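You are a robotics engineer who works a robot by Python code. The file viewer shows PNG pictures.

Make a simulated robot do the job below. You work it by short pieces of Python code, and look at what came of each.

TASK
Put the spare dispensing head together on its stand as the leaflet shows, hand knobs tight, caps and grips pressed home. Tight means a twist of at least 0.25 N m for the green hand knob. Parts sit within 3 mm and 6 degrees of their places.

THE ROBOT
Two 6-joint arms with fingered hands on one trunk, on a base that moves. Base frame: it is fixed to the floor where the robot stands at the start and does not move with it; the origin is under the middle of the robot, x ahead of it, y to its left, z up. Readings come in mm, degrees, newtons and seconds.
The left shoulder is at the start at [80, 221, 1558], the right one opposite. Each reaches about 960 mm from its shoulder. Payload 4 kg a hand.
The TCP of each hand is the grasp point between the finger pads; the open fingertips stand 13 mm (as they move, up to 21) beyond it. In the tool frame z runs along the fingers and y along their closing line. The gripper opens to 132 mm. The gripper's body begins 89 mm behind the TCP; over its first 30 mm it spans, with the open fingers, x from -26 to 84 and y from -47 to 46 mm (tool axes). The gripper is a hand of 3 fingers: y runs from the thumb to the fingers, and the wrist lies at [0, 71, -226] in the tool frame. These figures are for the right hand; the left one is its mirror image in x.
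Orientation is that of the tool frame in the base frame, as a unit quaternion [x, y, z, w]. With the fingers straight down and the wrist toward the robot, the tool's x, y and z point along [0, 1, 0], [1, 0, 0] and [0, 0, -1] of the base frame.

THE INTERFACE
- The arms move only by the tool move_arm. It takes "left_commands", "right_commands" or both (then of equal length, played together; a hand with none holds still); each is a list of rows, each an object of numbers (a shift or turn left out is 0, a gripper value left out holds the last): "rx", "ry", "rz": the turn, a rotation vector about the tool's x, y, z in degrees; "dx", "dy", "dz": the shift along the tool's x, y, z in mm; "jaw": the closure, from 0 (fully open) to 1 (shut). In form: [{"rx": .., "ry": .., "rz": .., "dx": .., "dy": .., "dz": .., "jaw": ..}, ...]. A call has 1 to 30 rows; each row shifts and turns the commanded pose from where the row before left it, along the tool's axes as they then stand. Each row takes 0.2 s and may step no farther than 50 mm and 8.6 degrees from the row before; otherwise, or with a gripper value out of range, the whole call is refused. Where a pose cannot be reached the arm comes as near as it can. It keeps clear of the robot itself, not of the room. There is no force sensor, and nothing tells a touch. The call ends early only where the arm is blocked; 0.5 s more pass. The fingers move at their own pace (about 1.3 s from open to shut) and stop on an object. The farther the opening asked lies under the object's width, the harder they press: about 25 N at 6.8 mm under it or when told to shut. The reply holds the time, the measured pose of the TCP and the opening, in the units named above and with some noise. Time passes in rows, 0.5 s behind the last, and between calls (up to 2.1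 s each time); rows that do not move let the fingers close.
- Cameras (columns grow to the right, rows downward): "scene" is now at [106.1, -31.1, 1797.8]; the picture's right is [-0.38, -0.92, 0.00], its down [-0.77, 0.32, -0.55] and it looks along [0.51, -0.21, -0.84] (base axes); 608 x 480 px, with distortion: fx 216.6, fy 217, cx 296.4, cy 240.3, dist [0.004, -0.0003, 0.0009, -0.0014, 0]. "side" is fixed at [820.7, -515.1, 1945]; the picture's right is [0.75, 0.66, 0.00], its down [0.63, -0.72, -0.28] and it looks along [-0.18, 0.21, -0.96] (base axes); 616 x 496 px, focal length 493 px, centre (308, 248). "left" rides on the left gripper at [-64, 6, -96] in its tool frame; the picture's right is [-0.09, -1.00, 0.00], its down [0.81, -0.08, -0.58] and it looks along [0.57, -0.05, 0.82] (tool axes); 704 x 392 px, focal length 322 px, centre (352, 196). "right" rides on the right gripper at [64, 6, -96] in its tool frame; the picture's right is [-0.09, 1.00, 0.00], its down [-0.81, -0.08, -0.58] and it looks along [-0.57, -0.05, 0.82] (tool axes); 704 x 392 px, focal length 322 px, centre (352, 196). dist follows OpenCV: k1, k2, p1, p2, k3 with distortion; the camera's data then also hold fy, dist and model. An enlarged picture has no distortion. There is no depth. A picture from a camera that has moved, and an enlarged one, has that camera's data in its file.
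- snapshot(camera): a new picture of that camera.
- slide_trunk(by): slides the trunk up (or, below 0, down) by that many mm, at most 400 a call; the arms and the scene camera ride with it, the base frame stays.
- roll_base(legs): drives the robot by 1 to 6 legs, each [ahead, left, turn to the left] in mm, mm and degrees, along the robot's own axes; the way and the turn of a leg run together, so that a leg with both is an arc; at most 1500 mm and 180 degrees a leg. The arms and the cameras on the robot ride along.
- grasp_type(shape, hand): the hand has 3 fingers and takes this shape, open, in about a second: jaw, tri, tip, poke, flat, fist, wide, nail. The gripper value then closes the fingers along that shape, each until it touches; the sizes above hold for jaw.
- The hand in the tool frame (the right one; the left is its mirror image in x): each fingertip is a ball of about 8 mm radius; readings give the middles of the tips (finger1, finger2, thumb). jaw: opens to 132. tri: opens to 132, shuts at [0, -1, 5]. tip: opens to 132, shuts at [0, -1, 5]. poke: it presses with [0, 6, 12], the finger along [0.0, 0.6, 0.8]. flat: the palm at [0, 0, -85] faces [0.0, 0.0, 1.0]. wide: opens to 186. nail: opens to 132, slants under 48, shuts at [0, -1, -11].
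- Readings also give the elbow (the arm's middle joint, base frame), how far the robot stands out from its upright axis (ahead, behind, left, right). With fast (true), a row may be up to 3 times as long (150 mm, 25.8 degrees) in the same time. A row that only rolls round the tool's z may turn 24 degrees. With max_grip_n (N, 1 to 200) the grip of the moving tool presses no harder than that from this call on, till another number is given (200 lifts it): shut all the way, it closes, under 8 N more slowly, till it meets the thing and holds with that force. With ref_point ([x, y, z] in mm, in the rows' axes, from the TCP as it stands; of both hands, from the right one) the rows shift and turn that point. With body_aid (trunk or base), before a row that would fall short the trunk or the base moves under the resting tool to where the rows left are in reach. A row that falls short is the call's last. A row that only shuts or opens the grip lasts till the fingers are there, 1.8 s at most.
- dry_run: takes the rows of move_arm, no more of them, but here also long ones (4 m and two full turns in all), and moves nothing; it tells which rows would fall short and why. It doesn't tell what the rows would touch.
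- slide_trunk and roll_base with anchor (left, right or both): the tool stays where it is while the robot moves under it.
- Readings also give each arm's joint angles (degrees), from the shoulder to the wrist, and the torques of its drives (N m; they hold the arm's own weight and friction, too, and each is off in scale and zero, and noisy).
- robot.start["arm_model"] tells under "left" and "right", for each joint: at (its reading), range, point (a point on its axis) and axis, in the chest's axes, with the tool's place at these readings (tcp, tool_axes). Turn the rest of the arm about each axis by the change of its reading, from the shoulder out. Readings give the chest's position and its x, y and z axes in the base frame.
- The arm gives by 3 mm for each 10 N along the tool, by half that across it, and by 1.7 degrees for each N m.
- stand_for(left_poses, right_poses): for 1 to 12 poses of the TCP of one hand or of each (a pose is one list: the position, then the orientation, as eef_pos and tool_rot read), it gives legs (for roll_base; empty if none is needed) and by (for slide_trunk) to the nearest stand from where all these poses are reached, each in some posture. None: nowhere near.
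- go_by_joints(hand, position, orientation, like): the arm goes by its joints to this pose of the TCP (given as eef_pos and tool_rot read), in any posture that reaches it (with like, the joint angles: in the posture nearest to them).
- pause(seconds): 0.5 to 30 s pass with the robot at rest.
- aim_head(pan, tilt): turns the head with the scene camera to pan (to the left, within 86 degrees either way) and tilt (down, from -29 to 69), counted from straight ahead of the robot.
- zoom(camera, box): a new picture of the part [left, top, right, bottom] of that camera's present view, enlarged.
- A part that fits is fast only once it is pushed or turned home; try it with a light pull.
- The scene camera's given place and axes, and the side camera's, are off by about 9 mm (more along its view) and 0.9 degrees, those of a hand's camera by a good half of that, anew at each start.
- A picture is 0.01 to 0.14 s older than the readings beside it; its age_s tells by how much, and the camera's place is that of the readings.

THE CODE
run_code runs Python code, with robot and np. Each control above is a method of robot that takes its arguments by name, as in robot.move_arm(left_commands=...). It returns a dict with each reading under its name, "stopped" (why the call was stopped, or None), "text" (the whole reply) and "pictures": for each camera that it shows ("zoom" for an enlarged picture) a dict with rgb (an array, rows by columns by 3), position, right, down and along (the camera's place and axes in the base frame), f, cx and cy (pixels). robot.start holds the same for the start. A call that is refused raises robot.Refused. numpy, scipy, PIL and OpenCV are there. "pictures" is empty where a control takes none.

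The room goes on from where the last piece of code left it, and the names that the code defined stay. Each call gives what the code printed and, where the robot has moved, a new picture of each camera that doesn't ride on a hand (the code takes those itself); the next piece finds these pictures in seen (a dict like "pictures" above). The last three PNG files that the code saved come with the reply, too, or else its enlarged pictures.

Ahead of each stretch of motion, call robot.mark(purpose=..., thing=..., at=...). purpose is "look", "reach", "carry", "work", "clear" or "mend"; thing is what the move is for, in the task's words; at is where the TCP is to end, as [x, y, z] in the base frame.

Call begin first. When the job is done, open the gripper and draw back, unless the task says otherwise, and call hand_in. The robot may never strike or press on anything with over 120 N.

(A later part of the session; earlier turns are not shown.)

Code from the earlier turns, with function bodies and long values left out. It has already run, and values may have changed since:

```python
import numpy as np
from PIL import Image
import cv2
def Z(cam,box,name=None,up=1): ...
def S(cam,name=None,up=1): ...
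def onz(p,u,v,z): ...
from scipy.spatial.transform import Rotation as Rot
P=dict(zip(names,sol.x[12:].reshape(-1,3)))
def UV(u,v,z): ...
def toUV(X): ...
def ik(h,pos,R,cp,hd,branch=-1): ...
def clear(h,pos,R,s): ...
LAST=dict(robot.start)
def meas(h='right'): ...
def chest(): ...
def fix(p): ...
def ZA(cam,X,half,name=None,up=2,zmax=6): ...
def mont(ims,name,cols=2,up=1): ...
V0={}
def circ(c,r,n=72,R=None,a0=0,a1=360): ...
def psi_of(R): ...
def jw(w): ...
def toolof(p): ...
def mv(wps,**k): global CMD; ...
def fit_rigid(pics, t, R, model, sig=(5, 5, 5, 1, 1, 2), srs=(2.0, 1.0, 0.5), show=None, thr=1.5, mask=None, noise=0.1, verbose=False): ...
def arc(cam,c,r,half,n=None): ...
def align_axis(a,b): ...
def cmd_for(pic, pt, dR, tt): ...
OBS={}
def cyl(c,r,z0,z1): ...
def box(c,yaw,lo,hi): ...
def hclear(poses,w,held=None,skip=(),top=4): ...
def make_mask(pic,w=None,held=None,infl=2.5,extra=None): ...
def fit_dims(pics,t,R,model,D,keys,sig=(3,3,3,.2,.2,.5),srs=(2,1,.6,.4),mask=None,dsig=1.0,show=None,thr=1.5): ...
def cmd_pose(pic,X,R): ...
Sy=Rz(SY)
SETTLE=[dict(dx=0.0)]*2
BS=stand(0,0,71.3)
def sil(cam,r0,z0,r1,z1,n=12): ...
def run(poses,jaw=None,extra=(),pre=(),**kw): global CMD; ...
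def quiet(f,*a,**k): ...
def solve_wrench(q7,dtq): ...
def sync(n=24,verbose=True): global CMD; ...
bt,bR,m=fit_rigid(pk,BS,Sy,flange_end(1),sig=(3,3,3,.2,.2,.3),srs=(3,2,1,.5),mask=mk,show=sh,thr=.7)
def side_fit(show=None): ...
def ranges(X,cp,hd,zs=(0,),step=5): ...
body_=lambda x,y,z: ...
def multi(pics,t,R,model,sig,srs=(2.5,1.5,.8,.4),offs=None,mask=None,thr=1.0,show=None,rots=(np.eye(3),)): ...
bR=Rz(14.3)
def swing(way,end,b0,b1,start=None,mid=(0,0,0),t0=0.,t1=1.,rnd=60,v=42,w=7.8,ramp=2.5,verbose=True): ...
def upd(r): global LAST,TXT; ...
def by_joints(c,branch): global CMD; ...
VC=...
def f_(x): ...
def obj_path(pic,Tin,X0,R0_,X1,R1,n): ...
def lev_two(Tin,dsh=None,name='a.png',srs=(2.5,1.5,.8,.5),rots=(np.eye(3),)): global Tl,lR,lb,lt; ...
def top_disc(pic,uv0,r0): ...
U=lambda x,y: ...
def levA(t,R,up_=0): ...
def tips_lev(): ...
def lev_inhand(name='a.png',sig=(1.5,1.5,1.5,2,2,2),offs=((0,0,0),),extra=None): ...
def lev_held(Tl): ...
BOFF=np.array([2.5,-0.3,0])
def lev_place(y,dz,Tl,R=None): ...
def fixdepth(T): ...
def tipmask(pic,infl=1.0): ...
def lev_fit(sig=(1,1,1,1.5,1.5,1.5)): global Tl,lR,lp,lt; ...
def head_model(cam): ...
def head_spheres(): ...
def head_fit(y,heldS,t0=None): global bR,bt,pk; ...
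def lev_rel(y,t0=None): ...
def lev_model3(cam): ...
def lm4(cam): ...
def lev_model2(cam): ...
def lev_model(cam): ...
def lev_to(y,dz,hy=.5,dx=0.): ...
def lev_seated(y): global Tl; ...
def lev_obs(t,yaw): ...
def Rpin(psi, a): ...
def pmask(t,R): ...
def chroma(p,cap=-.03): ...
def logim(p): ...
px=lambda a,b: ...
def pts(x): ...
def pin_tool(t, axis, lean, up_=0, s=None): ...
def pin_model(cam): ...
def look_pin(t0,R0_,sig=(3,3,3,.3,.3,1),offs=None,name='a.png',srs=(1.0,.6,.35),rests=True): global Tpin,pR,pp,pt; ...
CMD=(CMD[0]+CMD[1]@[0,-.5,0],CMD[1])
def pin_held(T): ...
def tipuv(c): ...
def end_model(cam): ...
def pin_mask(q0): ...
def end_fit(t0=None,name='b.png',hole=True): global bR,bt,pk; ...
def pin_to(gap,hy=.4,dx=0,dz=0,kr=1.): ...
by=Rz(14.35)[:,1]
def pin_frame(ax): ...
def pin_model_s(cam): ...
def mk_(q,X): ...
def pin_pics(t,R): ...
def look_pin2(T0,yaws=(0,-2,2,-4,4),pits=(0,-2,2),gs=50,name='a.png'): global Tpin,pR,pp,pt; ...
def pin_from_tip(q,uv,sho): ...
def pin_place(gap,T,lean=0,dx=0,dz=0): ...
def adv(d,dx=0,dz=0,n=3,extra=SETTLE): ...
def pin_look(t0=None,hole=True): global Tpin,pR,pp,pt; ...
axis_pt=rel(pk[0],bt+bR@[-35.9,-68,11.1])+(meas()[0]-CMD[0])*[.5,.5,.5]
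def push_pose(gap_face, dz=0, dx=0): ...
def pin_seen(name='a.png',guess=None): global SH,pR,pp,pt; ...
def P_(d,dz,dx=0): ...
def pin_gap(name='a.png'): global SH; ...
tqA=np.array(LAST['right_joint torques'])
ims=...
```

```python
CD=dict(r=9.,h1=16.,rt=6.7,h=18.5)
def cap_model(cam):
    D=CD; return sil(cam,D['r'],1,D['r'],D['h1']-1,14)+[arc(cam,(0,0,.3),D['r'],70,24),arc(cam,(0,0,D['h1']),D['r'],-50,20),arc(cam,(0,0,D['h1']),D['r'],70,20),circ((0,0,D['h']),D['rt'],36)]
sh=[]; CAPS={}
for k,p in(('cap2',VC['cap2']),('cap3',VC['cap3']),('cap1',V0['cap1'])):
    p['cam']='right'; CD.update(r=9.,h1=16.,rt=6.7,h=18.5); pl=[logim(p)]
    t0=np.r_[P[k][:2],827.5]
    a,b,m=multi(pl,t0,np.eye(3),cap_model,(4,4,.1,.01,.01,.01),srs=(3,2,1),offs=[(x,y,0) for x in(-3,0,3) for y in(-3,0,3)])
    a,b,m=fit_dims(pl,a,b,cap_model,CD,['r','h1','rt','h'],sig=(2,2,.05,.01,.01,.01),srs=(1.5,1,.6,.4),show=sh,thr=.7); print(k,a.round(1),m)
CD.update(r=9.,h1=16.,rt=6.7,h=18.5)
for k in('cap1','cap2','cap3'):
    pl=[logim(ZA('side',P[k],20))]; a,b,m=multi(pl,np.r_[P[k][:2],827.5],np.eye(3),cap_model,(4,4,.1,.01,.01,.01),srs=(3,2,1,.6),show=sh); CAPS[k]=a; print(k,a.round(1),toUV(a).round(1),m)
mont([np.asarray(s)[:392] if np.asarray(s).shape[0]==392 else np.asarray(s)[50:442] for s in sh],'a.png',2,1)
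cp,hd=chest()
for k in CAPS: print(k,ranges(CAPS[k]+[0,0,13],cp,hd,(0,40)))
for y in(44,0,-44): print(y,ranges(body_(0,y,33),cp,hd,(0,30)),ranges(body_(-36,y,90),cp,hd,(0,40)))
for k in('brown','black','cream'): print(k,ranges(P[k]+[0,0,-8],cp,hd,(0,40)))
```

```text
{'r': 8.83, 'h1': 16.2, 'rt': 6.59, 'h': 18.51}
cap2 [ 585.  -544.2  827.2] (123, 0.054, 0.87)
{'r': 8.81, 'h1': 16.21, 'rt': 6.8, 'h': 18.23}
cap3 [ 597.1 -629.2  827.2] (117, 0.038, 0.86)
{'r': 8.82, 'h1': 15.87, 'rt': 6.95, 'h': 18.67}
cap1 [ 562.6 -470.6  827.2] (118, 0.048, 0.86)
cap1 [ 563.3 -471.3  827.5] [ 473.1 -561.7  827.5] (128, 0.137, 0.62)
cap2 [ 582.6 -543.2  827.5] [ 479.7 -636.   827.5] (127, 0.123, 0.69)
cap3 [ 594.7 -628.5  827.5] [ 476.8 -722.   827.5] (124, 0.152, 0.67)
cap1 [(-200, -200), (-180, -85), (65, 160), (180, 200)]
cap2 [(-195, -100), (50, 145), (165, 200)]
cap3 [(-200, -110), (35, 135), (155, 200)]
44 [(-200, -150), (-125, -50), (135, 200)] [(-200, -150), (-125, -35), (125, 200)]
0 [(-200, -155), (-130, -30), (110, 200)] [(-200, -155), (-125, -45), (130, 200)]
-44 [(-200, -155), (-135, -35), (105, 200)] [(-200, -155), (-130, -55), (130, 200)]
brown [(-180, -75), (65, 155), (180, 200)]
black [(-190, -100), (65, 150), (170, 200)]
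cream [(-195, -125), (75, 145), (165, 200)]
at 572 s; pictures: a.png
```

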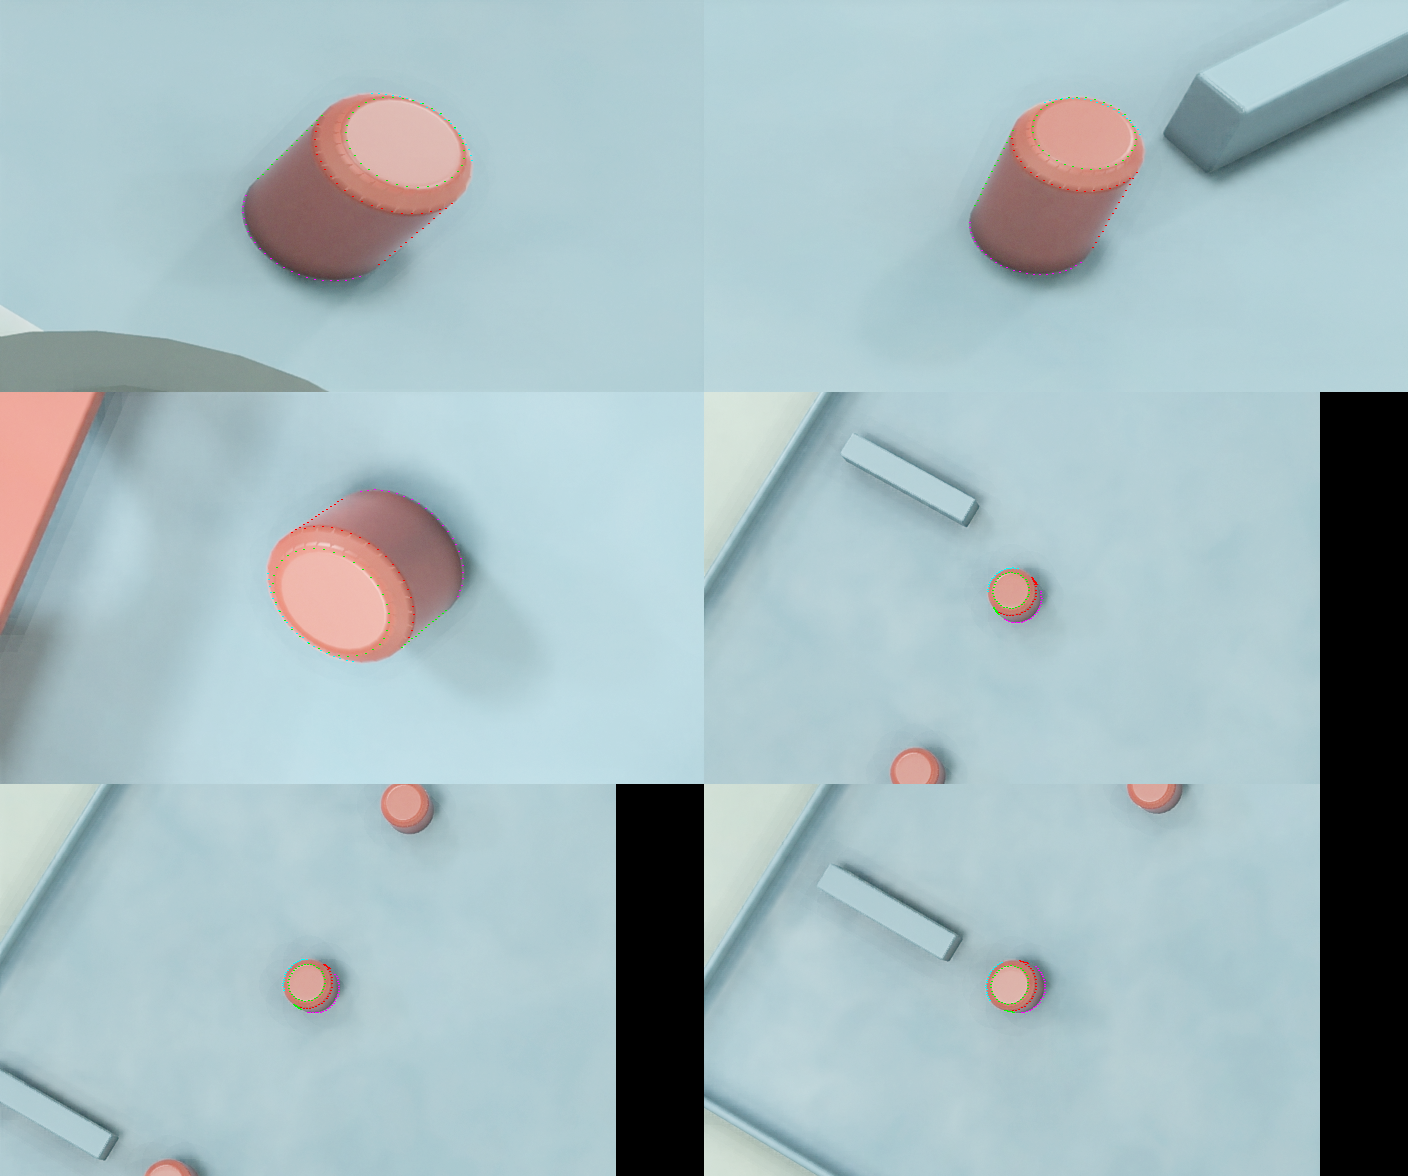

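```python
CD.update(r=8.82,h1=16.1,rt=6.6,h=18.4)
sync(40)
CIN=np.array([0,1.9,4.4]); CG=9.6
def cap_tool(c,psi,up_=0,lean=3):
    R=Rpin(psi,lean); return (np.asarray(c,float)+[0,0,CG+up_]-R@CIN,R)
for k in CAPS: OBS[k]=[cyl(CAPS[k],8.9,827.5,846)]
OBS['bar2']=[box(UV(424,-719,0),12.6,(-31,-5,827.5),(31,5,838))]
qs_=fix(ZA('side',P['cap3'],20)); print([toUV(onz(qs_,a-704,b-784+50,837)).round(1) for a,b in((830,866),(818,885),(960,935),(947,957))])
cp,hd=chest()
for k,psis in(('cap1',(-88,-95,-105)),('cap2',(-100,-110)),('cap3',(-110,-120))):
    for psi in psis:
        c=cap_tool(CAPS[k],psi); s=ik('right',*c,cp,hd,-1); print(k,psi,round(s['D']),s['q'].round(),np.round(clear('right',*c,s)),hclear([c],24,top=3))
hov=cap_tool(CAPS['cap1'],-95,28)
for way,mid in(([CMD[0]-by*22+[0,0,12],UV(680,-330,1010),UV(600,-480,980)],(0,0,0)),([CMD[0]-by*22+[0,0,12],UV(680,-330,1010),UV(600,-480,980)],(0,-15,0)),([CMD[0]-by*22+[0,0,12],UV(690,-360,1000),UV(620,-500,960)],(0,-20,0))):
    poses,qs=swing(way,hov,-1,-1,mid=mid,t0=.04,t1=.97,rnd=50)
    print(hclear(poses,8), hclear(poses[3:],24)); print([(toUV(p).round().tolist(),round(psi_of(R)),round(np.degrees(np.arccos(-R[2,2])))) for p,R in poses[::3]])
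```

```text
sync n 40 rms 0.98 drift [0.18 0.27 0.65] [ 0.05  0.19 -0.02] meas-cmd [ 0.57 -2.52 -0.7   0.01  0.1   0.27]
[array([ 394.3, -721.9,  837. ]), array([ 394.5, -729.7,  837. ]), array([ 449.3, -717.4,  837. ]), array([ 449.8, -726.3,  837. ])]
cap1 -88 509 [  63.  -13.  102.   35. -103.   71.] [231. 298.] [('tray', 0.3), ('cap1', 4.0), ('bar', 15.7)]
cap1 -95 505 [ 63. -14. 103.  36. -99.  76.] [231. 298.] [('tray', 0.3), ('cap1', 4.0), ('bar', 18.6)]
cap1 -105 500 [ 64. -16. 104.  37. -93.  84.] [232. 300.] [('tray', 0.3), ('cap1', 4.0), ('bar', 22.3)]
cap2 -100 526 [  75.   -9.   98.   35. -104.   71.] [296. 292.] [('tray', 0.3), ('cap2', 4.0), ('cap1', 22.1)]
cap2 -110 521 [ 76. -10. 100.  36. -98.  78.] [297. 295.] [('tray', 0.3), ('cap2', 4.0), ('cap1', 26.1)]
cap3 -110 554 [  87.   -2.   92.   34. -105.   69.] [308. 298.] [('tray', 0.3), ('cap3', 4.0), ('bar2', 4.3)]
cap3 -120 548 [ 88.  -4.  93.  36. -99.  77.] [308. 303.] [('tray', 0.3), ('bar2', 0.7), ('cap3', 4.0)]
rows 41 margin 12 board,wall [ 36. 126.] max dq [2. 2. 4. 2. 1. 7.] J6 near 0 [-72.3 -72.5] qmax 122.0
[('pin', -0.5), ('cap1', 10.9), ('knobR', 15.1), ('body', 19.7)] [('cap1', 13.9), ('tray', 28.3), ('bar', 29.5), ('knobR', 35.5)]
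[([677.0, -232.0, 968.0], -176, 2), ([678.0, -272.0, 986.0], 169, 11), ([678.0, -305.0, 999.0], 151, 24), ([673.0, -335.0, 1004.0], 135, 36), ([662.0, -363.0, 1003.0], 118, 46), ([649.0, -389.0, 998.0], 98, 53), ([635.0, -415.0, 993.0], 71, 58), ([620.0, -442.0, 988.0], 34, 59), ([604.0, -466.0, 979.0], -3, 57), ([584.0, -488.0, 965.0], -29, 51), ([561.0, -505.0, 946.0], -48, 41), ([535.0, -521.0, 923.0], -64, 29), ([507.0, -538.0, 899.0], -80, 15), ([479.0, -556.0, 874.0], -94, 3)]
rows 40 margin 9 board,wall [ 36. 126.] max dq [2. 2. 4. 2. 2. 7.] J6 near 0 [-72.3 -72.9] qmax 120.0
[('pin', -0.4), ('cap1', 10.9), ('knobR', 15.1), ('body', 19.8)] [('cap1', 13.9), ('tray', 28.3), ('bar', 29.5), ('knobR', 34.9)]
[([677.0, -232.0, 968.0], -176, 2), ([678.0, -272.0, 986.0], 168, 10), ([678.0, -305.0, 999.0], 150, 22), ([673.0, -335.0, 1004.0], 132, 33), ([662.0, -363.0, 1003.0], 112, 41), ([648.0, -390.0, 998.0], 88, 47), ([633.0, -417.0, 993.0], 58, 50), ([619.0, -445.0, 987.0], 25, 50), ([601.0, -471.0, 977.0], -4, 47), ([579.0, -492.0, 961.0], -28, 41), ([553.0, -509.0, 939.0], -47, 32), ([526.0, -526.0, 915.0], -66, 21), ([498.0, -544.0, 891.0], -84, 9), ([473.0, -560.0, 869.0], -95, 3)]
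rows 40 margin 5 board,wall [ 36. 122.] max dq [3. 2. 3. 2. 2. 7.] J6 near 0 [-72.3 -73. ] qmax 114.0
[('pin', -0.4), ('cap1', 10.9), ('knobR', 15.1), ('body', 19.8)] [('cap1', 13.9), ('tray', 28.3), ('bar', 29.5), ('knobR', 30.3)]
[([677.0, -232.0, 968.0], -176, 2), ([681.0, -274.0, 982.0], 168, 10), ([684.0, -309.0, 989.0], 149, 21), ([685.0, -340.0, 994.0], 130, 31), ([681.0, -369.0, 994.0], 109, 38), ([671.0, -398.0, 989.0], 84, 44), ([657.0, -425.0, 981.0], 55, 46), ([643.0, -455.0, 973.0], 25, 45), ([626.0, -482.0, 963.0], -2, 43), ([602.0, -504.0, 949.0], -25, 37), ([571.0, -520.0, 930.0], -46, 29), ([538.0, -533.0, 909.0], -65, 19), ([503.0, -547.0, 888.0], -84, 9), ([473.0, -560.0, 869.0], -95, 3)]
at 572 s; pictures: scene, side, 5192_zoom.png
```

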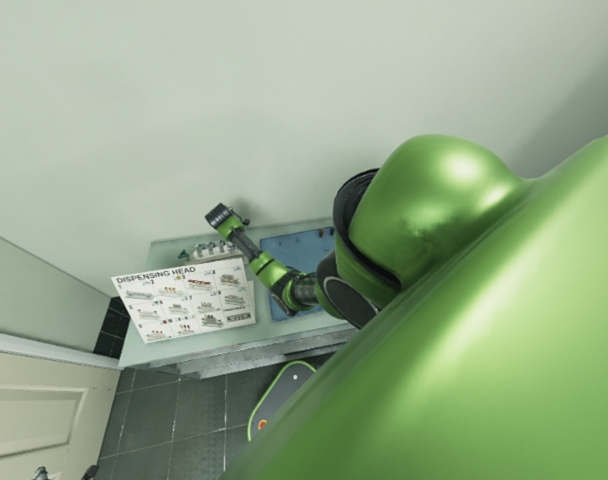

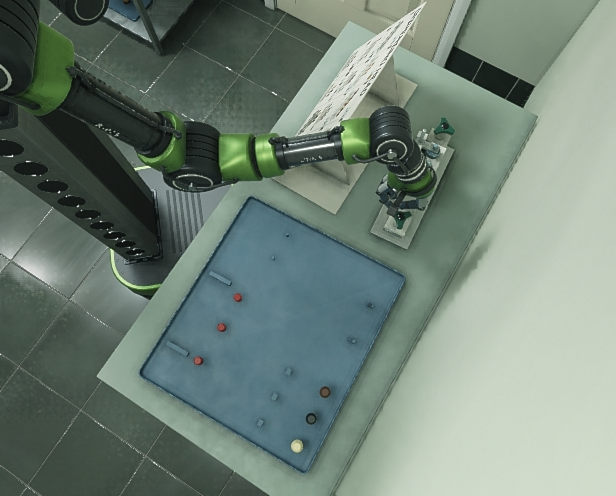

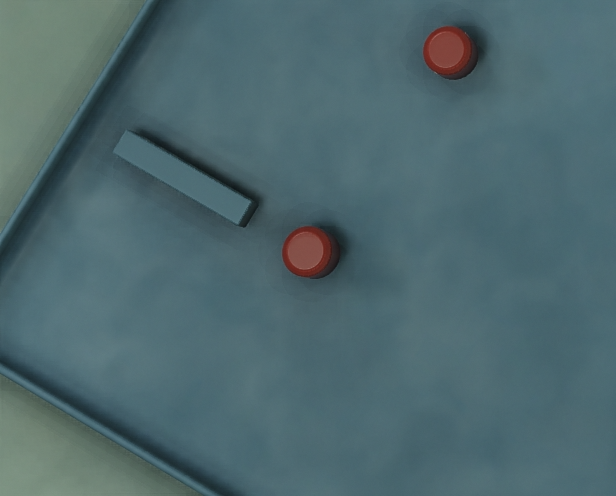

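```python
CG=10.
OBS['bar2']=[box(UV(422.5,-724,0),14,(-29,-5,827.5),(29,5,838))]
hov=cap_tool(CAPS['cap1'],-100,22)
poses,qs=swing([CMD[0]-by*25+[0,0,8],UV(680,-330,1005),UV(600,-480,975)],hov,-1,-1,mid=(0,-15,0),t0=.04,t1=.97,rnd=50)
print(hclear(poses,8), hclear(poses[3:],24))
robot.mark(purpose='clear',thing='steel pin',at=[float(x) for x in poses[3][0]])
robot.mark(purpose='reach',thing='first red cap',at=[float(x) for x in cap_tool(CAPS['cap1'],-100)[0]])
run(poses,jaw=[jw(8)]*3+[jw(24)]*(len(poses)-3),extra=SETTLE)
sync(40)
def look_cap(t0,R0_=np.eye(3),sig=(3,3,2,.1,.1,.01),offs=None,name='a.png',srs=(2.5,1.5,.8,.4),verbose=True):
    global cp_,ct,cR,Tc
    cp_=[logim(ZA('right',t0+R0_@[0,0,9],15))]; sh=[]
    ct,cR,m=multi(cp_,t0,R0_,cap_model,sig,srs=srs,offs=offs,mask=tipmask(cp_[0]),thr=.7,show=sh)
    t,R=toolof(cp_[0]); Tc=(R.T@(ct-t),R.T@cR)
    print('cap',ct.round(2),'axis',cR[:,2].round(3),m,'grip point in tool',(Tc[0]+Tc[1][:,2]*CG).round(2),'w',LAST['right_width'])
    for k,tp in enumerate(LAST['right_fingertips']):
        d=np.array(tp)-Tc[0]; s=d@Tc[1][:,2]; e=d-s*Tc[1][:,2]; print('  tip',k,'h',s.round(1),'r',np.linalg.norm(e).round(1),end='')
    print()
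    if name: mont(sh+[S('right')],name,2,1)
    return sh
sh=look_cap(CAPS['cap1'],offs=[(x,y,0) for x in(-3,0,3) for y in(-3,0,3)])
```

```text
rows 41 margin 12 board,wall [ 35. 126.] max dq [2. 2. 3. 2. 2. 7.] J6 near 0 [-72.3 -72.8] qmax 120.0
[('pin', 0.0), ('cap1', 5.5), ('knobR', 13.6), ('body', 20.1)] [('cap1', 9.6), ('tray', 22.7), ('bar', 27.3), ('knobR', 30.4)]
rows 43 {'D': 579, 'm': 12, 'b': 35, 'w': 126, 'dq': 7, 'q6': -103}
t 581.6 tcp [ 564.4 -470.4  863.4] uv [ 474.3 -561.1  863.4] psi -99.98 zaxis [-0.002  -0.052  -0.9986] w 22.7 tips [[12.2, 20.6, 5.9], [-12.1, 20.4, 6.5], [-0.3, -20.6, 3.8]] 
 q [63.9, -15.0, 0.0, 107.8, 36.6, -99.6, 81.9] tq [0.73, 4.45, -0.17, 9.27, 0.17, 0.13, -0.03] chest z 1486.0
 off [ 1.1 -1.3 -0.4] [0.02 0.11 0.02]
sync n 40 rms 1.01 drift [ 0.28 -0.08 -0.62] [ 0.01 -0.08  0.06] meas-cmd [ 0.83 -1.19  0.26  0.01  0.19 -0.05]
cap [ 566.22 -470.02  826.74] axis [ 0.002 -0.     1.   ] (121, 0.048, 0.75) grip point in tool [ 2.15 -0.11 25.68] w 22.7
  tip 0 h 30.9 r 22.1  tip 1 h 30.2 r 24.1  tip 2 h 30.8 r 21.8
at 582 s; pictures: scene, side, a.png
```

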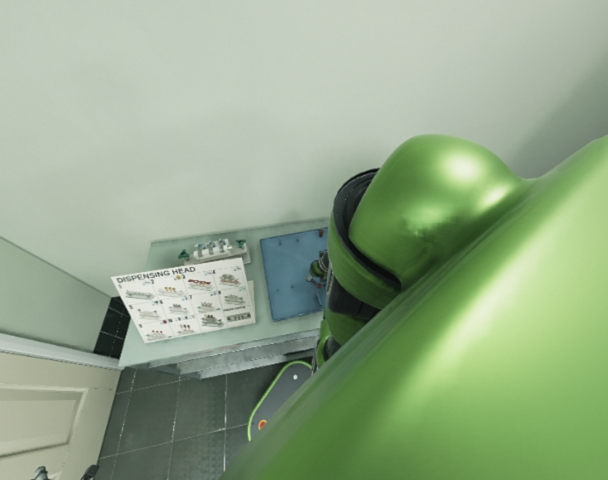

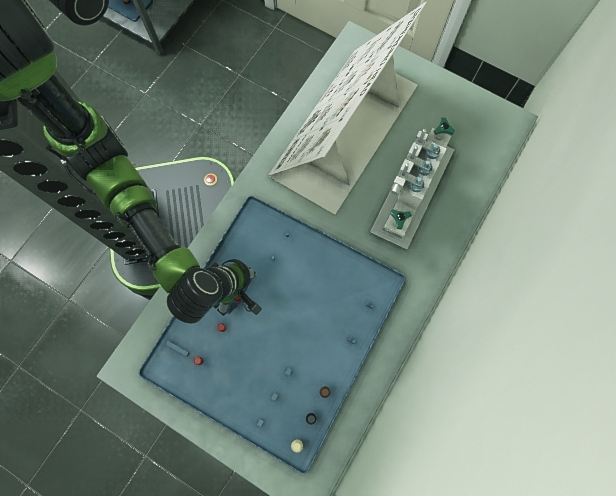

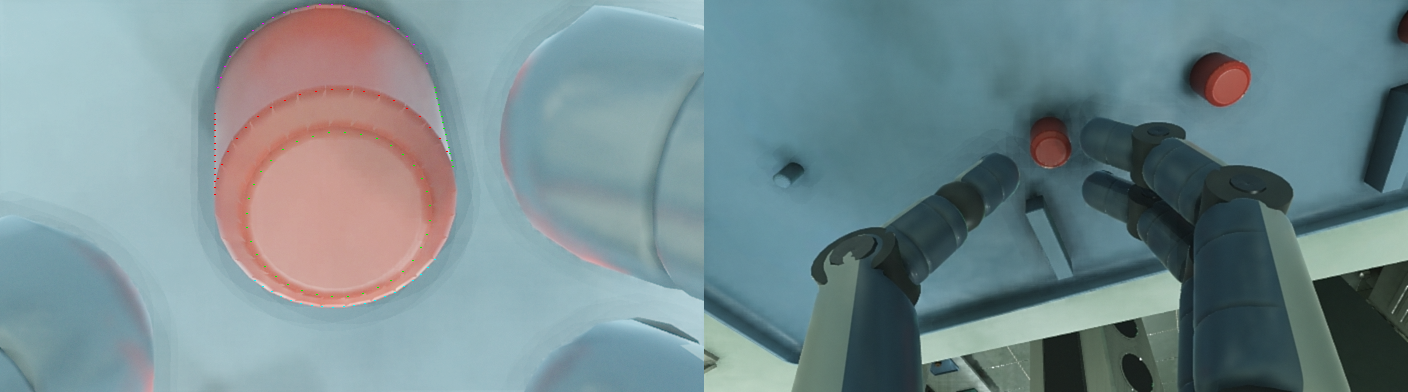

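```python
def cap_model(cam):
    D=CD; return sil(cam,D['r'],1,D['r'],D['h1']-1,16)+[arc(cam,(0,0,.3),D['r'],70,30),arc(cam,(0,0,D['h1']),D['r'],-70,30),arc(cam,(0,0,D['h1']),D['r'],70,30)]
r_=fit_dims(cp_,ct,cR,cap_model,CD,['h1'],sig=(2,2,2,.01,.01,.01),srs=(.8,.4),mask=tipmask(cp_[0]),thr=.7); print(r_[0],r_[2])
sh=look_cap(r_[0],offs=[(0,0,0)],name=None)
g=cmd_pose(cp_[0],*cap_tool(ct,-100,0.7)); h=meas()[0]-CMD[0]; g=(g[0]+.5*h,g[1]); print((g[0]-CMD[0]).round(1))
mv([g],n=5,extra=SETTLE)
sh=look_cap(ct)
g=cmd_pose(cp_[0],*cap_tool(ct,-100)); print((g[0]-CMD[0]).round(2))
```

```text
{'h1': 15.55}
[ 566.70822266 -469.99583823  828.07594875] (121, 0.042, 0.96)
cap [ 566.68 -470.    828.06] axis [0.003 0.001 1.   ] (122, 0.04, 0.95) grip point in tool [ 2.61 -0.06 24.36] w 22.7
  tip 0 h 29.5 r 21.9  tip 1 h 28.9 r 24.5  tip 2 h 29.5 r 21.8
[  3.    0.3 -19.2]
rows 7 {'D': 504, 'm': 16, 'b': 231, 'w': 296, 'dq': 1, 'q6': -99}
t 583.0 tcp [ 566.7 -468.7  843.8] uv [ 476.9 -559.8  843.8] psi -99.98 zaxis [ 0.     -0.052  -0.9986] w 22.7 tips [[12.2, 20.6, 5.9], [-12.1, 20.4, 6.5], [-0.3, -20.6, 3.8]] 
 q [63.8, -14.5, 0.0, 104.1, 36.3, -96.9, 80.2] tq [0.68, 5.53, -0.12, 9.26, 0.22, 0.08, -0.02] chest z 1486.0
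 off [ 0.1  0.2 -0.1] [ 0.02  0.12 -0.1 ]
cap [ 568.59 -470.13  826.92] axis [0.002 0.001 1.   ] (121, 0.044, 0.95) grip point in tool [0.81 1.08 5.41] w 22.7
  tip 0 h 10.6 r 22.6  tip 1 h 9.9 r 23.3  tip 2 h 10.4 r 21.8
[ 0.79  0.76 -1.05]
at 583 s; pictures: scene, side, a.png
```

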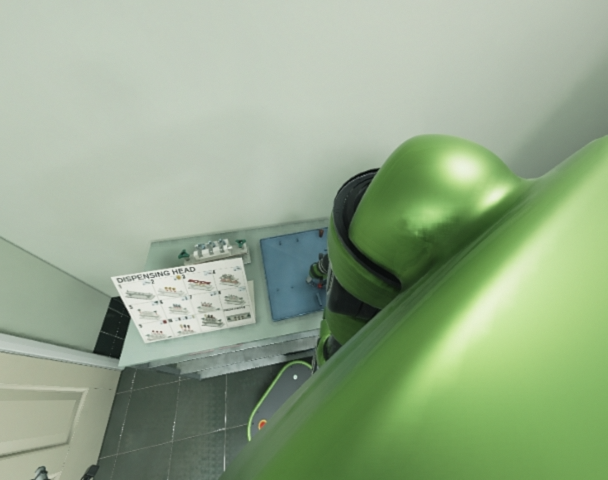

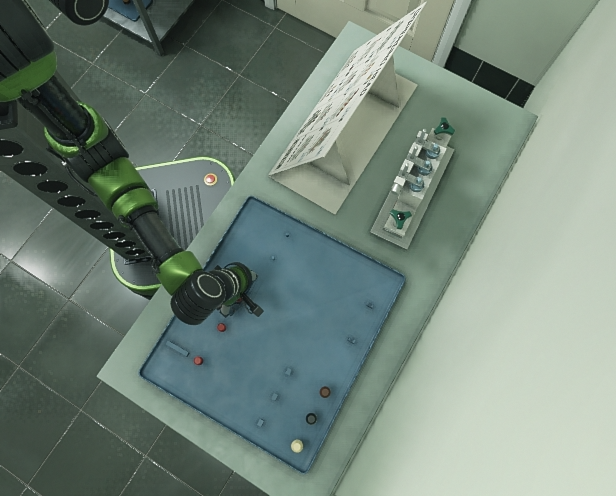

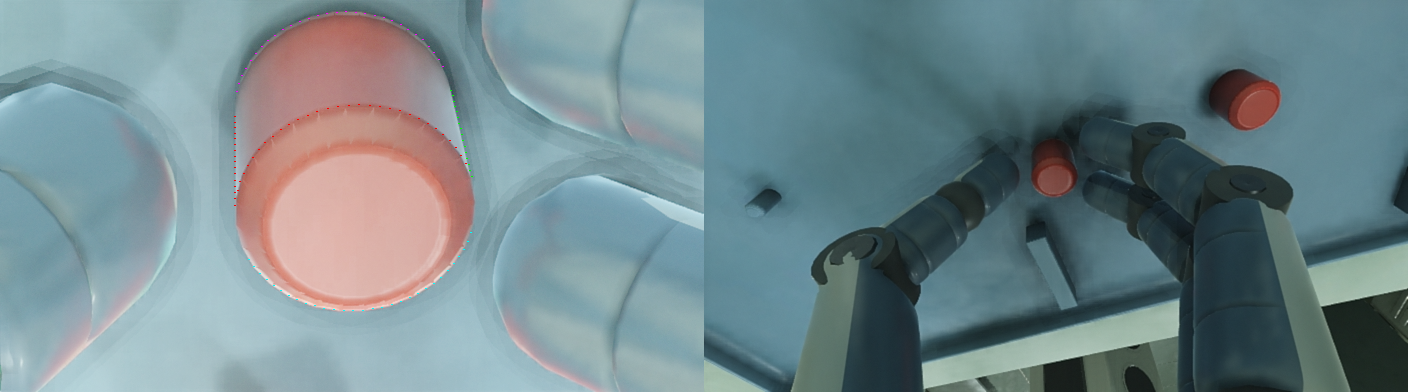

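```python
run([(CMD[0]+(g[0]-CMD[0])*.9,CMD[1])],jaw=[jw(19)],extra=[dict(jaw=jw(5))],max_grip_n=6)
def cap_inhand(name='a.png',sig=(1.5,1.5,1.5,3,3,.01)):
    p=S('right');p['cam']='right';t,R=toolof(p); return look_cap(t+R@Tc[0],R@Tc[1],sig=sig,offs=[(0,0,0),(2,0,0),(-2,0,0),(0,2,0),(0,-2,0)],name=name,srs=(1.5,.8,.4))
sh=cap_inhand()
```

```text
rows 2 {'D': 505, 'm': 19, 'b': 231, 'w': 295, 'dq': 0, 'q6': -96}
t 584.2 tcp [ 565.9 -468.3  842. ] uv [ 476.2 -559.3  842. ] psi -99.98 zaxis [ 0.     -0.052  -0.9986] w 11.8 tips [[12.1, 12.0, 4.3], [-11.5, 13.4, 5.4], [-0.2, -13.9, 3.7]] 
 q [63.4, -14.4, 0.0, 104.0, 36.3, -96.7, 80.4] tq [0.34, 5.13, -0.11, 9.43, 0.23, 0.04, -0.02] chest z 1486.0
 off [-1.4 -0.1 -1. ] [ 0.02  0.12 -0.1 ]
cap [ 567.68 -469.27  827.52] axis [-0.005 -0.007  1.   ] (65, 0.019, 0.89) grip point in tool [1.17 1.85 4.32] w 11.8
  tip 0 h 10.6 r 14.9  tip 1 h 9.7 r 17.2  tip 2 h 9.7 r 15.8
at 584 s; pictures: scene, side, a.png
```

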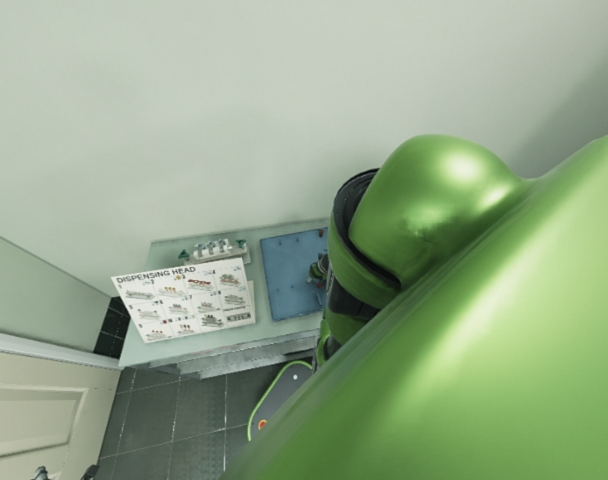

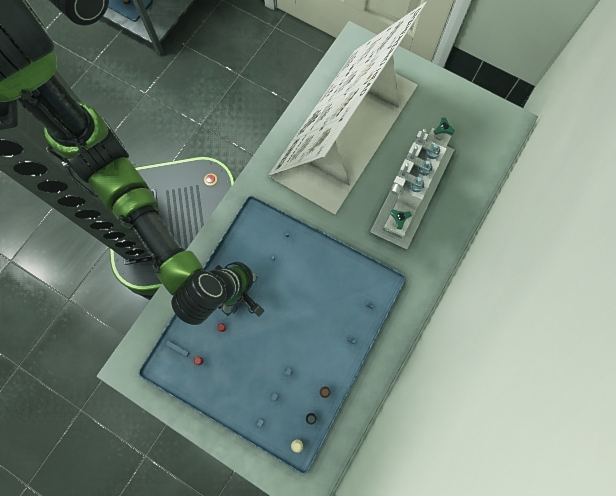

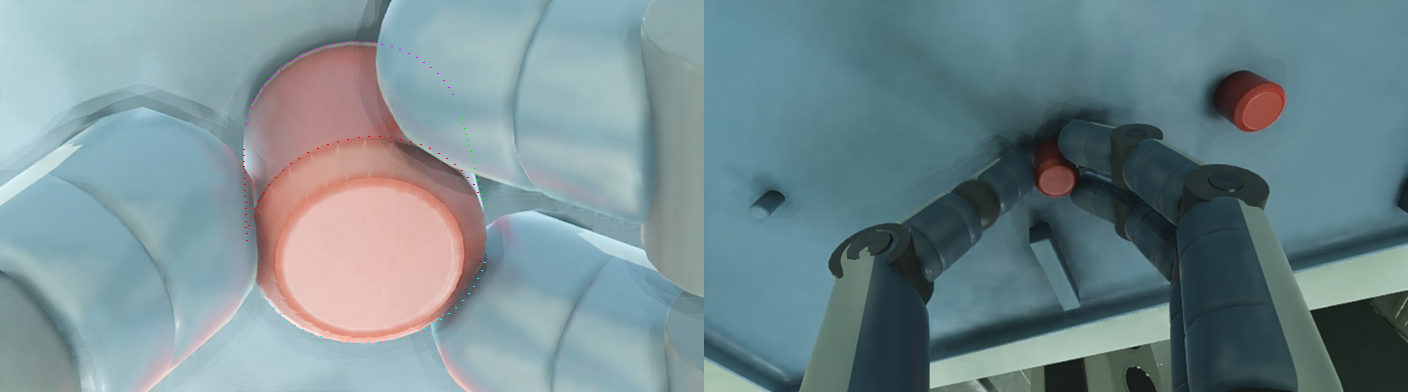

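```python
CD.update(r=8.96,h1=15.8,h=18.5)
sh=cap_inhand(name=None)
sync(40)
OBS.pop('cap1')
def cap_held(T): return np.array([[*(T[0]+T[1]@[0,0,z]),r] for z,r in((8,9.5),(11,9.5))])
def cap_place(y,zb,T,psi=-86):
    R=Rpin(psi,3); R=align_axis(R@T[1][:,2],np.array([0,0,1.]))@R
    return (body_(0,y,zb)+Sy@BOFF-R@T[0],R)
hov=cap_place(44,45,Tc); cp,hd=chest(); print(toUV(hov[0]),ik('right',*hov,cp,hd,-1)['q'],ik('right',*CMD,cp,hd,-1)['q'])
for way,mid in(([CMD[0]+[0,0,60],UV(640,-420,1000),UV(700,-220,1060),hov[0]+[0,0,50]],(0,0,0)),([CMD[0]+[0,0,50],UV(690,-340,1040),hov[0]+[0,0,50]],(0,0,0))):
    poses,qs=swing(way,hov,-1,-1,mid=mid,t0=.05,t1=.9,rnd=60)
    print(hclear(poses,12,held=cap_held(Tc)), hclear(poses[3:-3],12,held=cap_held(Tc))); print([(toUV(p).round().tolist(),round(psi_of(R)),round(np.degrees(np.arccos(-R[2,2])))) for p,R in poses[::2]])
```

```text
cap [ 566.59 -469.28  825.5 ] axis [-0.007 -0.003  1.   ] (63, 0.017, 0.92) grip point in tool [0.05 1.71 6.34] w 11.8
  tip 0 h 12.6 r 15.8  tip 1 h 11.7 r 16.4  tip 2 h 11.7 r 15.7
sync n 40 rms 0.96 drift [-0.29 -0.2  -0.21] [-0.03  0.02 -0.08] meas-cmd [-1.12  0.11 -0.78  0.05  0.1  -0.02]
[ 686.83309682  -75.88916598 1008.36906971] [  4.24886825  41.69351098  55.41678033  30.96619848 -76.97555594
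 121.95755409] [ 63.07915496 -14.10851586 103.42618011  36.41918525 -96.17460775
  80.42848838]
rows 20 margin 19 board,wall [57. 84.] max dq [ 6.  5. 13.  0.  2.  3.] J6 near 0 [-77. -77.] qmax 119.0
[('tray', 5.6), ('pL', 7.5), ('lL', 14.4), ('lM', 15.7)] [('lR', 33.4), ('lM', 34.2), ('lL', 34.3), ('pL', 55.6)]
[([477.0, -560.0, 851.0], -100, 4), ([490.0, -548.0, 909.0], -99, 11), ([546.0, -501.0, 944.0], -94, 15), ([601.0, -453.0, 977.0], -93, 19), ([645.0, -394.0, 1007.0], -92, 21), ([670.0, -321.0, 1030.0], -91, 21), ([690.0, -247.0, 1051.0], -90, 20), ([695.0, -167.0, 1059.0], -89, 17), ([688.0, -88.0, 1056.0], -87, 12), ([687.0, -76.0, 1012.0], -86, 3)]
rows 20 margin 19 board,wall [57. 84.] max dq [ 6.  6. 13.  0.  2.  4.] J6 near 0 [-77. -77.] qmax 118.0
[('tray', 5.5), ('pL', 7.5), ('lL', 14.4), ('lM', 15.7)] [('lR', 23.7), ('lM', 29.0), ('lL', 33.1), ('pR', 51.3)]
[([477.0, -560.0, 851.0], -100, 4), ([494.0, -542.0, 904.0], -98, 10), ([544.0, -491.0, 939.0], -92, 15), ([594.0, -439.0, 974.0], -90, 19), ([644.0, -387.0, 1008.0], -91, 21), ([684.0, -325.0, 1037.0], -92, 22), ([689.0, -247.0, 1046.0], -91, 20), ([688.0, -167.0, 1052.0], -89, 17), ([687.0, -88.0, 1055.0], -87, 11), ([687.0, -76.0, 1012.0], -86, 3)]
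at 584 s; pictures: scene, side, 5263_zoom.png
```

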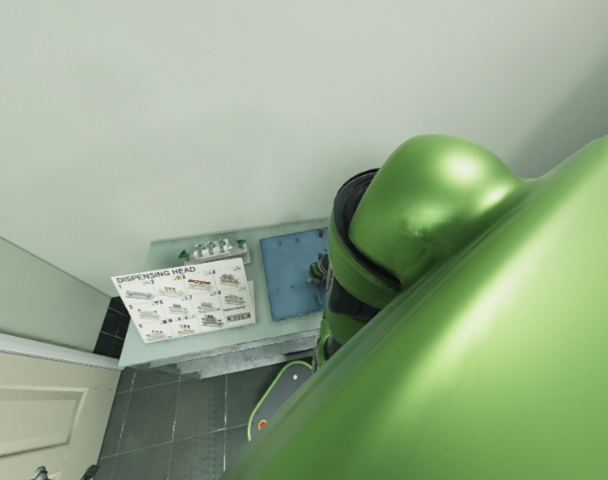

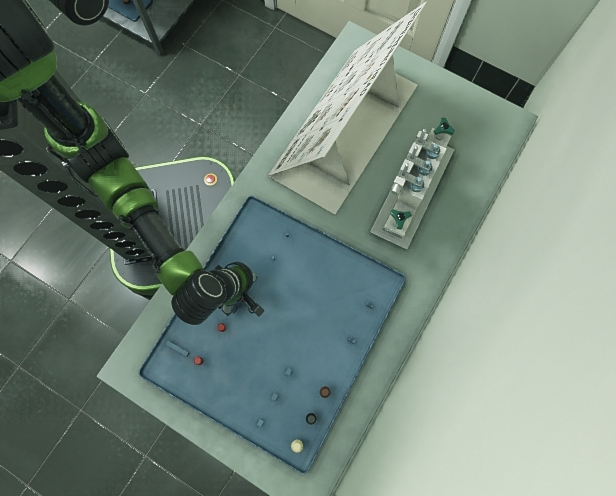

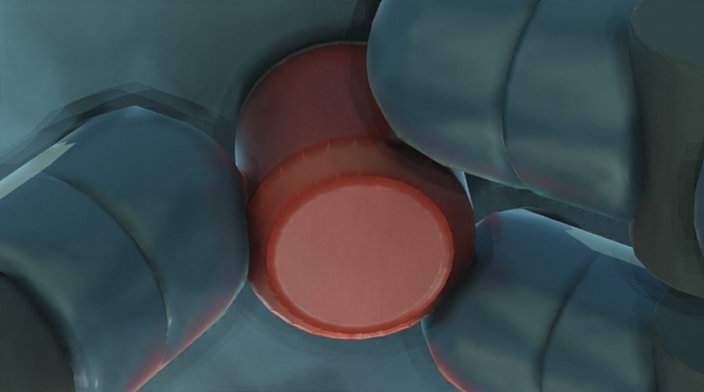

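```python
poses,qs=swing([CMD[0]+[0,0,60],UV(640,-420,1000),UV(700,-220,1060),hov[0]+[0,0,50]],hov,-1,-1,mid=(0,0,0),t0=.05,t1=.9,rnd=60,v=36,ramp=3)
robot.mark(purpose='carry',thing='first red cap',at=[float(x) for x in cap_place(44,24,Tc)[0]])
run(poses,extra=SETTLE)
sync(40)
s1=cap_inhand(name=None)
def heldcap(): return np.array([[*(Tc[0]+Tc[1]@[0,0,z]),r] for z,r in((3,9.6),(8,9.6),(13,9.6))])
s2=head_fit(44,heldcap(),None)
print('cap bottom - stem',(bR.T@(ct-bt)-[0,44,35]).round(2),'tilt',np.degrees((bR.T@cR[:,2])[:2]).round(2))
mont(s1+s2[:3],'a.png',2,1)
```

```text
rows 23 margin 19 board,wall [57. 84.] max dq [ 5.  5. 10.  0.  1.  3.] J6 near 0 [-77. -77.] qmax 119.0
rows 25 {'D': 670, 'm': 19, 'b': 57, 'w': 84, 'dq': 10, 'q6': -96}
t 589.7 tcp [ 689.6   43.2 1010.3] uv [ 686.7  -77.  1010.3] psi -85.84 zaxis [ 0.0084 -0.0513 -0.9986] w 9.6 tips [[11.8, 10.9, 4.5], [-11.5, 13.4, 5.4], [-0.2, -13.8, 4.0]] 
 q [4.3, 40.2, 0.0, 58.8, 31.0, -78.5, 122.7] tq [0.72, 28.39, -0.13, 9.79, 0.24, 0.32, -0.04] chest z 1485.0
 off [ 0.  -1.1  1.9] [0.29 0.02 0.15]
sync n 40 rms 1.0 drift [-0.51 -0.13  0.77] [0.09 0.04 0.  ] meas-cmd [ 0.52 -0.96  1.16  0.2  -0.02  0.15]
cap [693.14  41.48 994.74] axis [-0.215 -0.007  0.977] (58, 0.07, 0.74) grip point in tool [0.07 1.81 4.66] w 9.6
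  tip 0 h 7.7 r 14.7  tip 1 h 11.8 r 16.3  tip 2 h 10.6 r 15.6
head [4.39 0.29 0.27] [14.35 -0.19  0.32] (247, 0.042, 0.9)
cap bottom - stem [ 0.69 -2.27 12.48] tilt [-12.37   2.46]
at 590 s; pictures: scene, side, a.png
```

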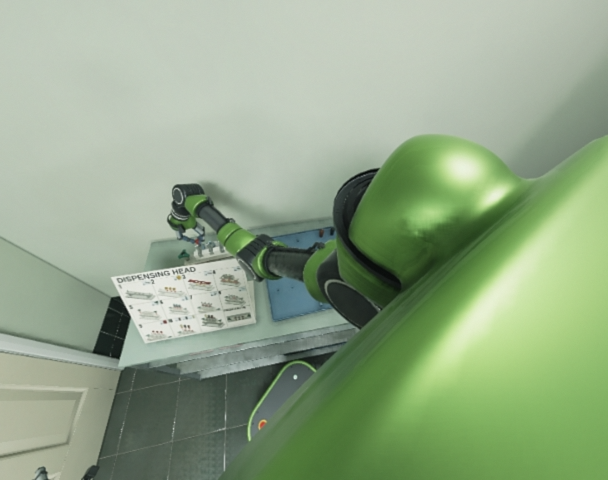

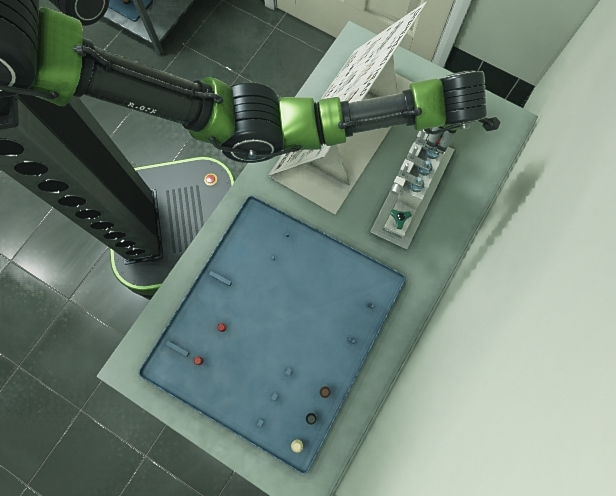

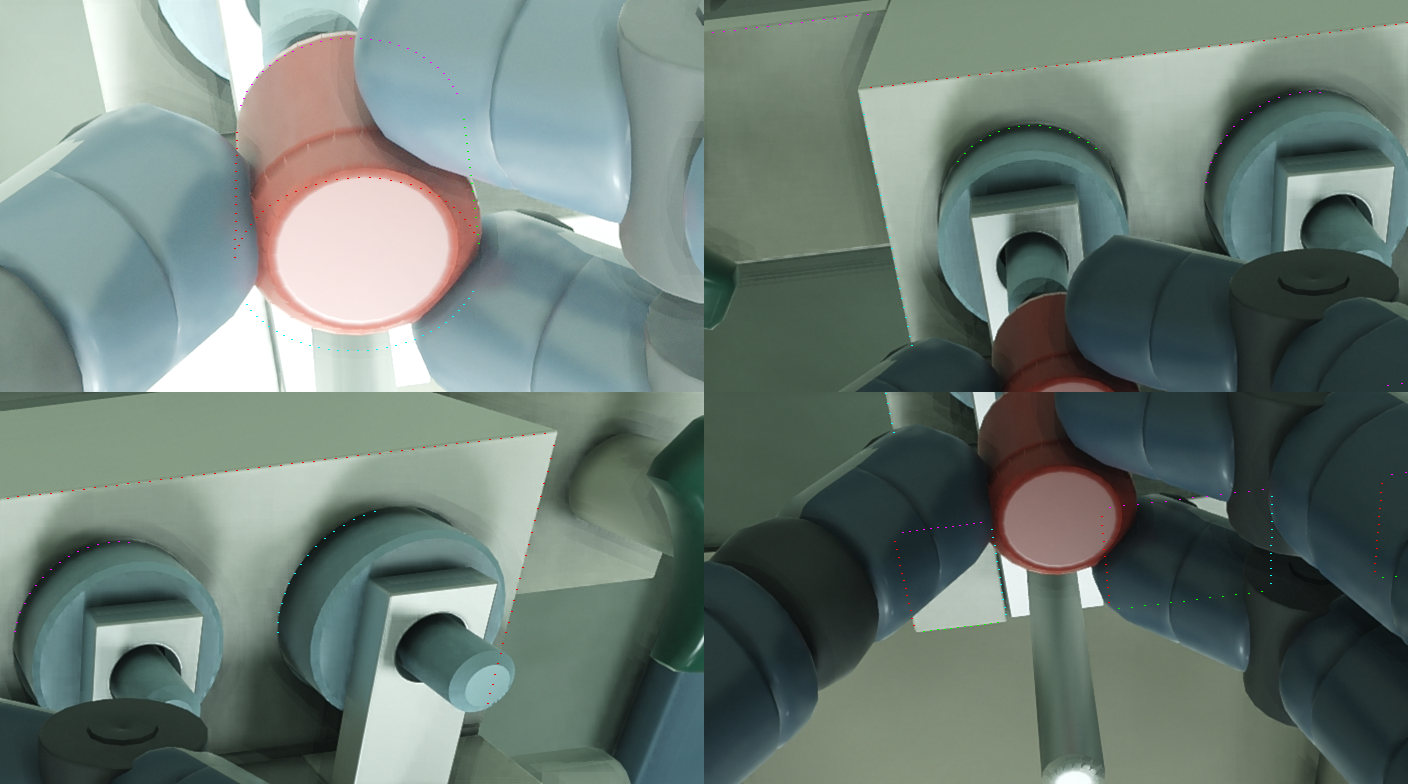

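```python
CD.update(rt=6.3,h=18.5)
def cap_model(cam):
    D=CD; return sil(cam,D['r'],1,D['r'],D['h1']-1,16)+[arc(cam,(0,0,.3),D['r'],70,30),arc(cam,(0,0,D['h1']),D['r'],-70,30),arc(cam,(0,0,D['h1']),D['r'],70,30),circ((0,0,D['h']),D['rt'],40)]
p=cp_[0]; t,R=toolof(p); a0=np.array([0,np.sin(np.radians(3)),-np.cos(np.radians(3))]); M0=align_axis(np.array([0,0,1.]),R@a0)
G=t+R@[0.05,1.71,6.34]; sh=[]
def capmask(p):
    tm=tipmask(p,infl=1.5); return tm
a,b,m=fit_dims([p],G-M0[:,2]*10,M0,cap_model,CD,['rt','h'],sig=(1,1,1,1.5,1.5,.01),srs=(.8,.5,.3),mask=capmask(p),show=sh,thr=.7)
print(a,b[:,2],m,R.T@(a+b[:,2]*10-t))
Image.fromarray(cv2.resize(np.asarray(sh[0]),None,fx=2,fy=2,interpolation=cv2.INTER_CUBIC)).save('a.png')
```

```text
{'rt': 6.5, 'h': 18.76}
[691.29423151  41.21059576 992.06008567] [ 0.00291457 -0.00677838  0.99997278] (79, 0.045, 0.95) [0.34504121 2.03200645 7.12321381]
at 590 s; pictures: a.png
```

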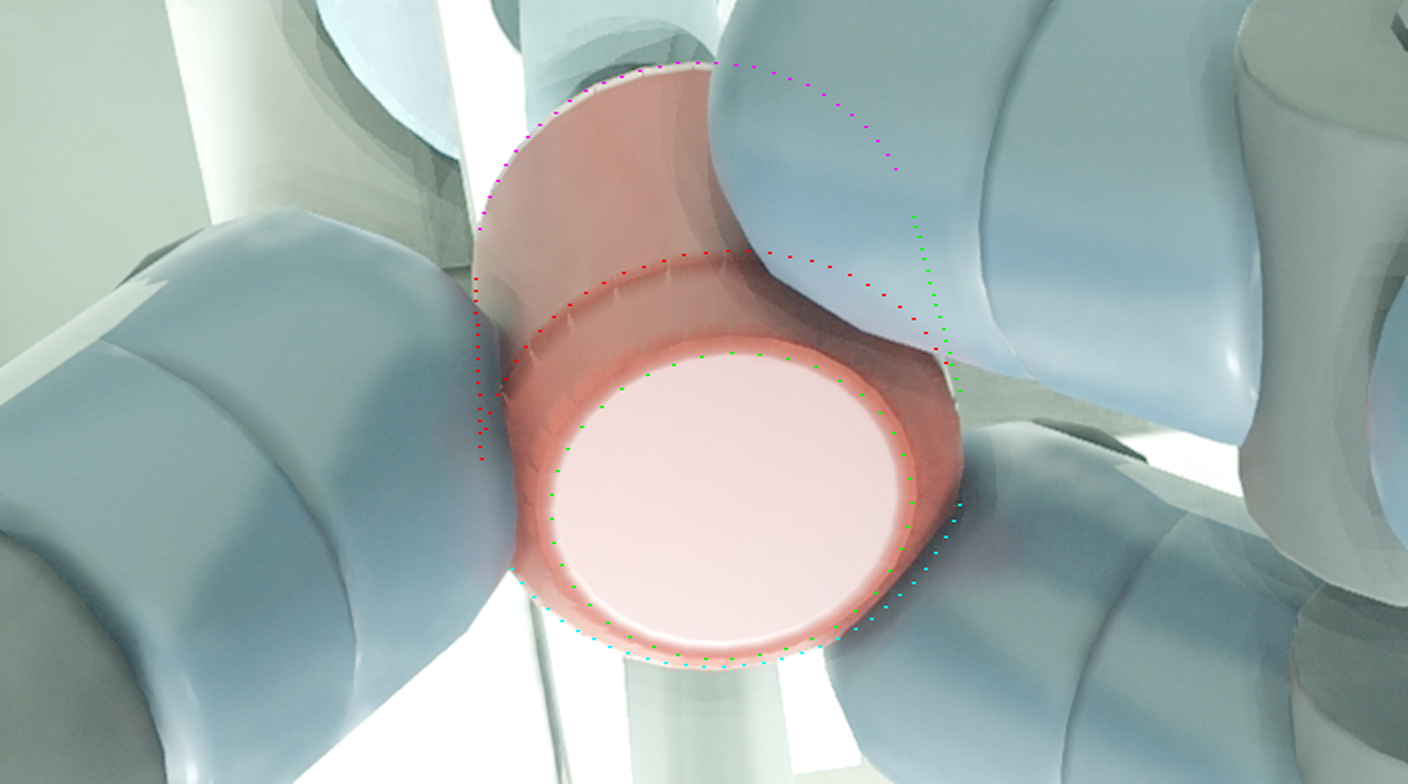

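```python
def cap_model(cam):
    D=CD; return sil(cam,D['r'],1,D['r'],D['h1']-1,16)+[arc(cam,(0,0,.3),D['r'],70,30),arc(cam,(0,0,D['h1']),D['r'],-70,30),arc(cam,(0,0,D['h1']),D['r'],70,30)]
Tc=(R.T@(a-t),R.T@b)
def cap_inhand(name='a.png',sig=(1,1,1,1.5,1.5,.01),offs=((0,0,0),)):
    p=S('right');p['cam']='right';t,R=toolof(p); return look_cap(t+R@Tc[0],R@Tc[1],sig=sig,offs=offs,name=name,srs=(.9,.6,.35))
def stem_model(cam): return sil(cam,4.5,21.5,4.5,32,16)+[arc(cam,(0,0,11.6),15,60,30),arc(cam,(0,0,12.7),13.9,60,30)]
def cap_rel(y,t0=None,name='a.png'):
    global st_
    s1=cap_inhand(name=None); s2=quiet(head_fit,y,heldcap(),t0)
    q=[logim(ZA('right',bt+bR@[5,y,20],15))]; tm=tipmask(q[0]); m2=make_mask(q[0],held=heldcap(),infl=.5); s3=[]
    st_,_,m=fit_rigid(q,bt+bR@[0,y,0],bR,stem_model,sig=(.5,.5,.1,.01,.01,.01),srs=(.8,.4),mask=lambda a,X:tm(a,X)&m2(a,X),show=s3,thr=.7)
    d=bR.T@(ct-st_)-[0,0,35]
    print('head',(Sy.T@(bt-BS)).round(2),'stem in bore',(bR.T@(st_-bt)-[0,y,0]).round(2),m,'| cap bottom - stem top',d.round(2),'tilt',np.degrees((bR.T@cR[:,2])[:2]).round(2))
    mont(s1+s3,name,2,1); return d
def cap_to(zb,hy=.4,kr=1.):
    dR=Rot.from_rotvec(kr*Rot.from_matrix(align_axis(cR[:,2],bR[:,2])).as_rotvec()).as_matrix()
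    c=cmd_for(cp_[0],ct,dR,st_+bR@[0,0,zb]); h=meas()[0]-CMD[0]; return (c[0]+hy*h,c[1])
d=cap_rel(44,bt)
```

```text
cap [691.15  41.24 991.76] axis [ 0.    -0.008  1.   ] (47, 0.042, 0.85) grip point in tool [0.18 1.96 7.42] w 9.6
  tip 0 h 13.4 r 14.6  tip 1 h 12.7 r 16.2  tip 2 h 12.5 r 15.9
head [4.39 0.29 0.26] stem in bore [ 0.31  0.08 -0.02] (76, 0.061, 0.97) | cap bottom - stem top [-1.59 -2.09  9.51] tilt [-0.41 -0.63]
at 590 s; pictures: a.png
```

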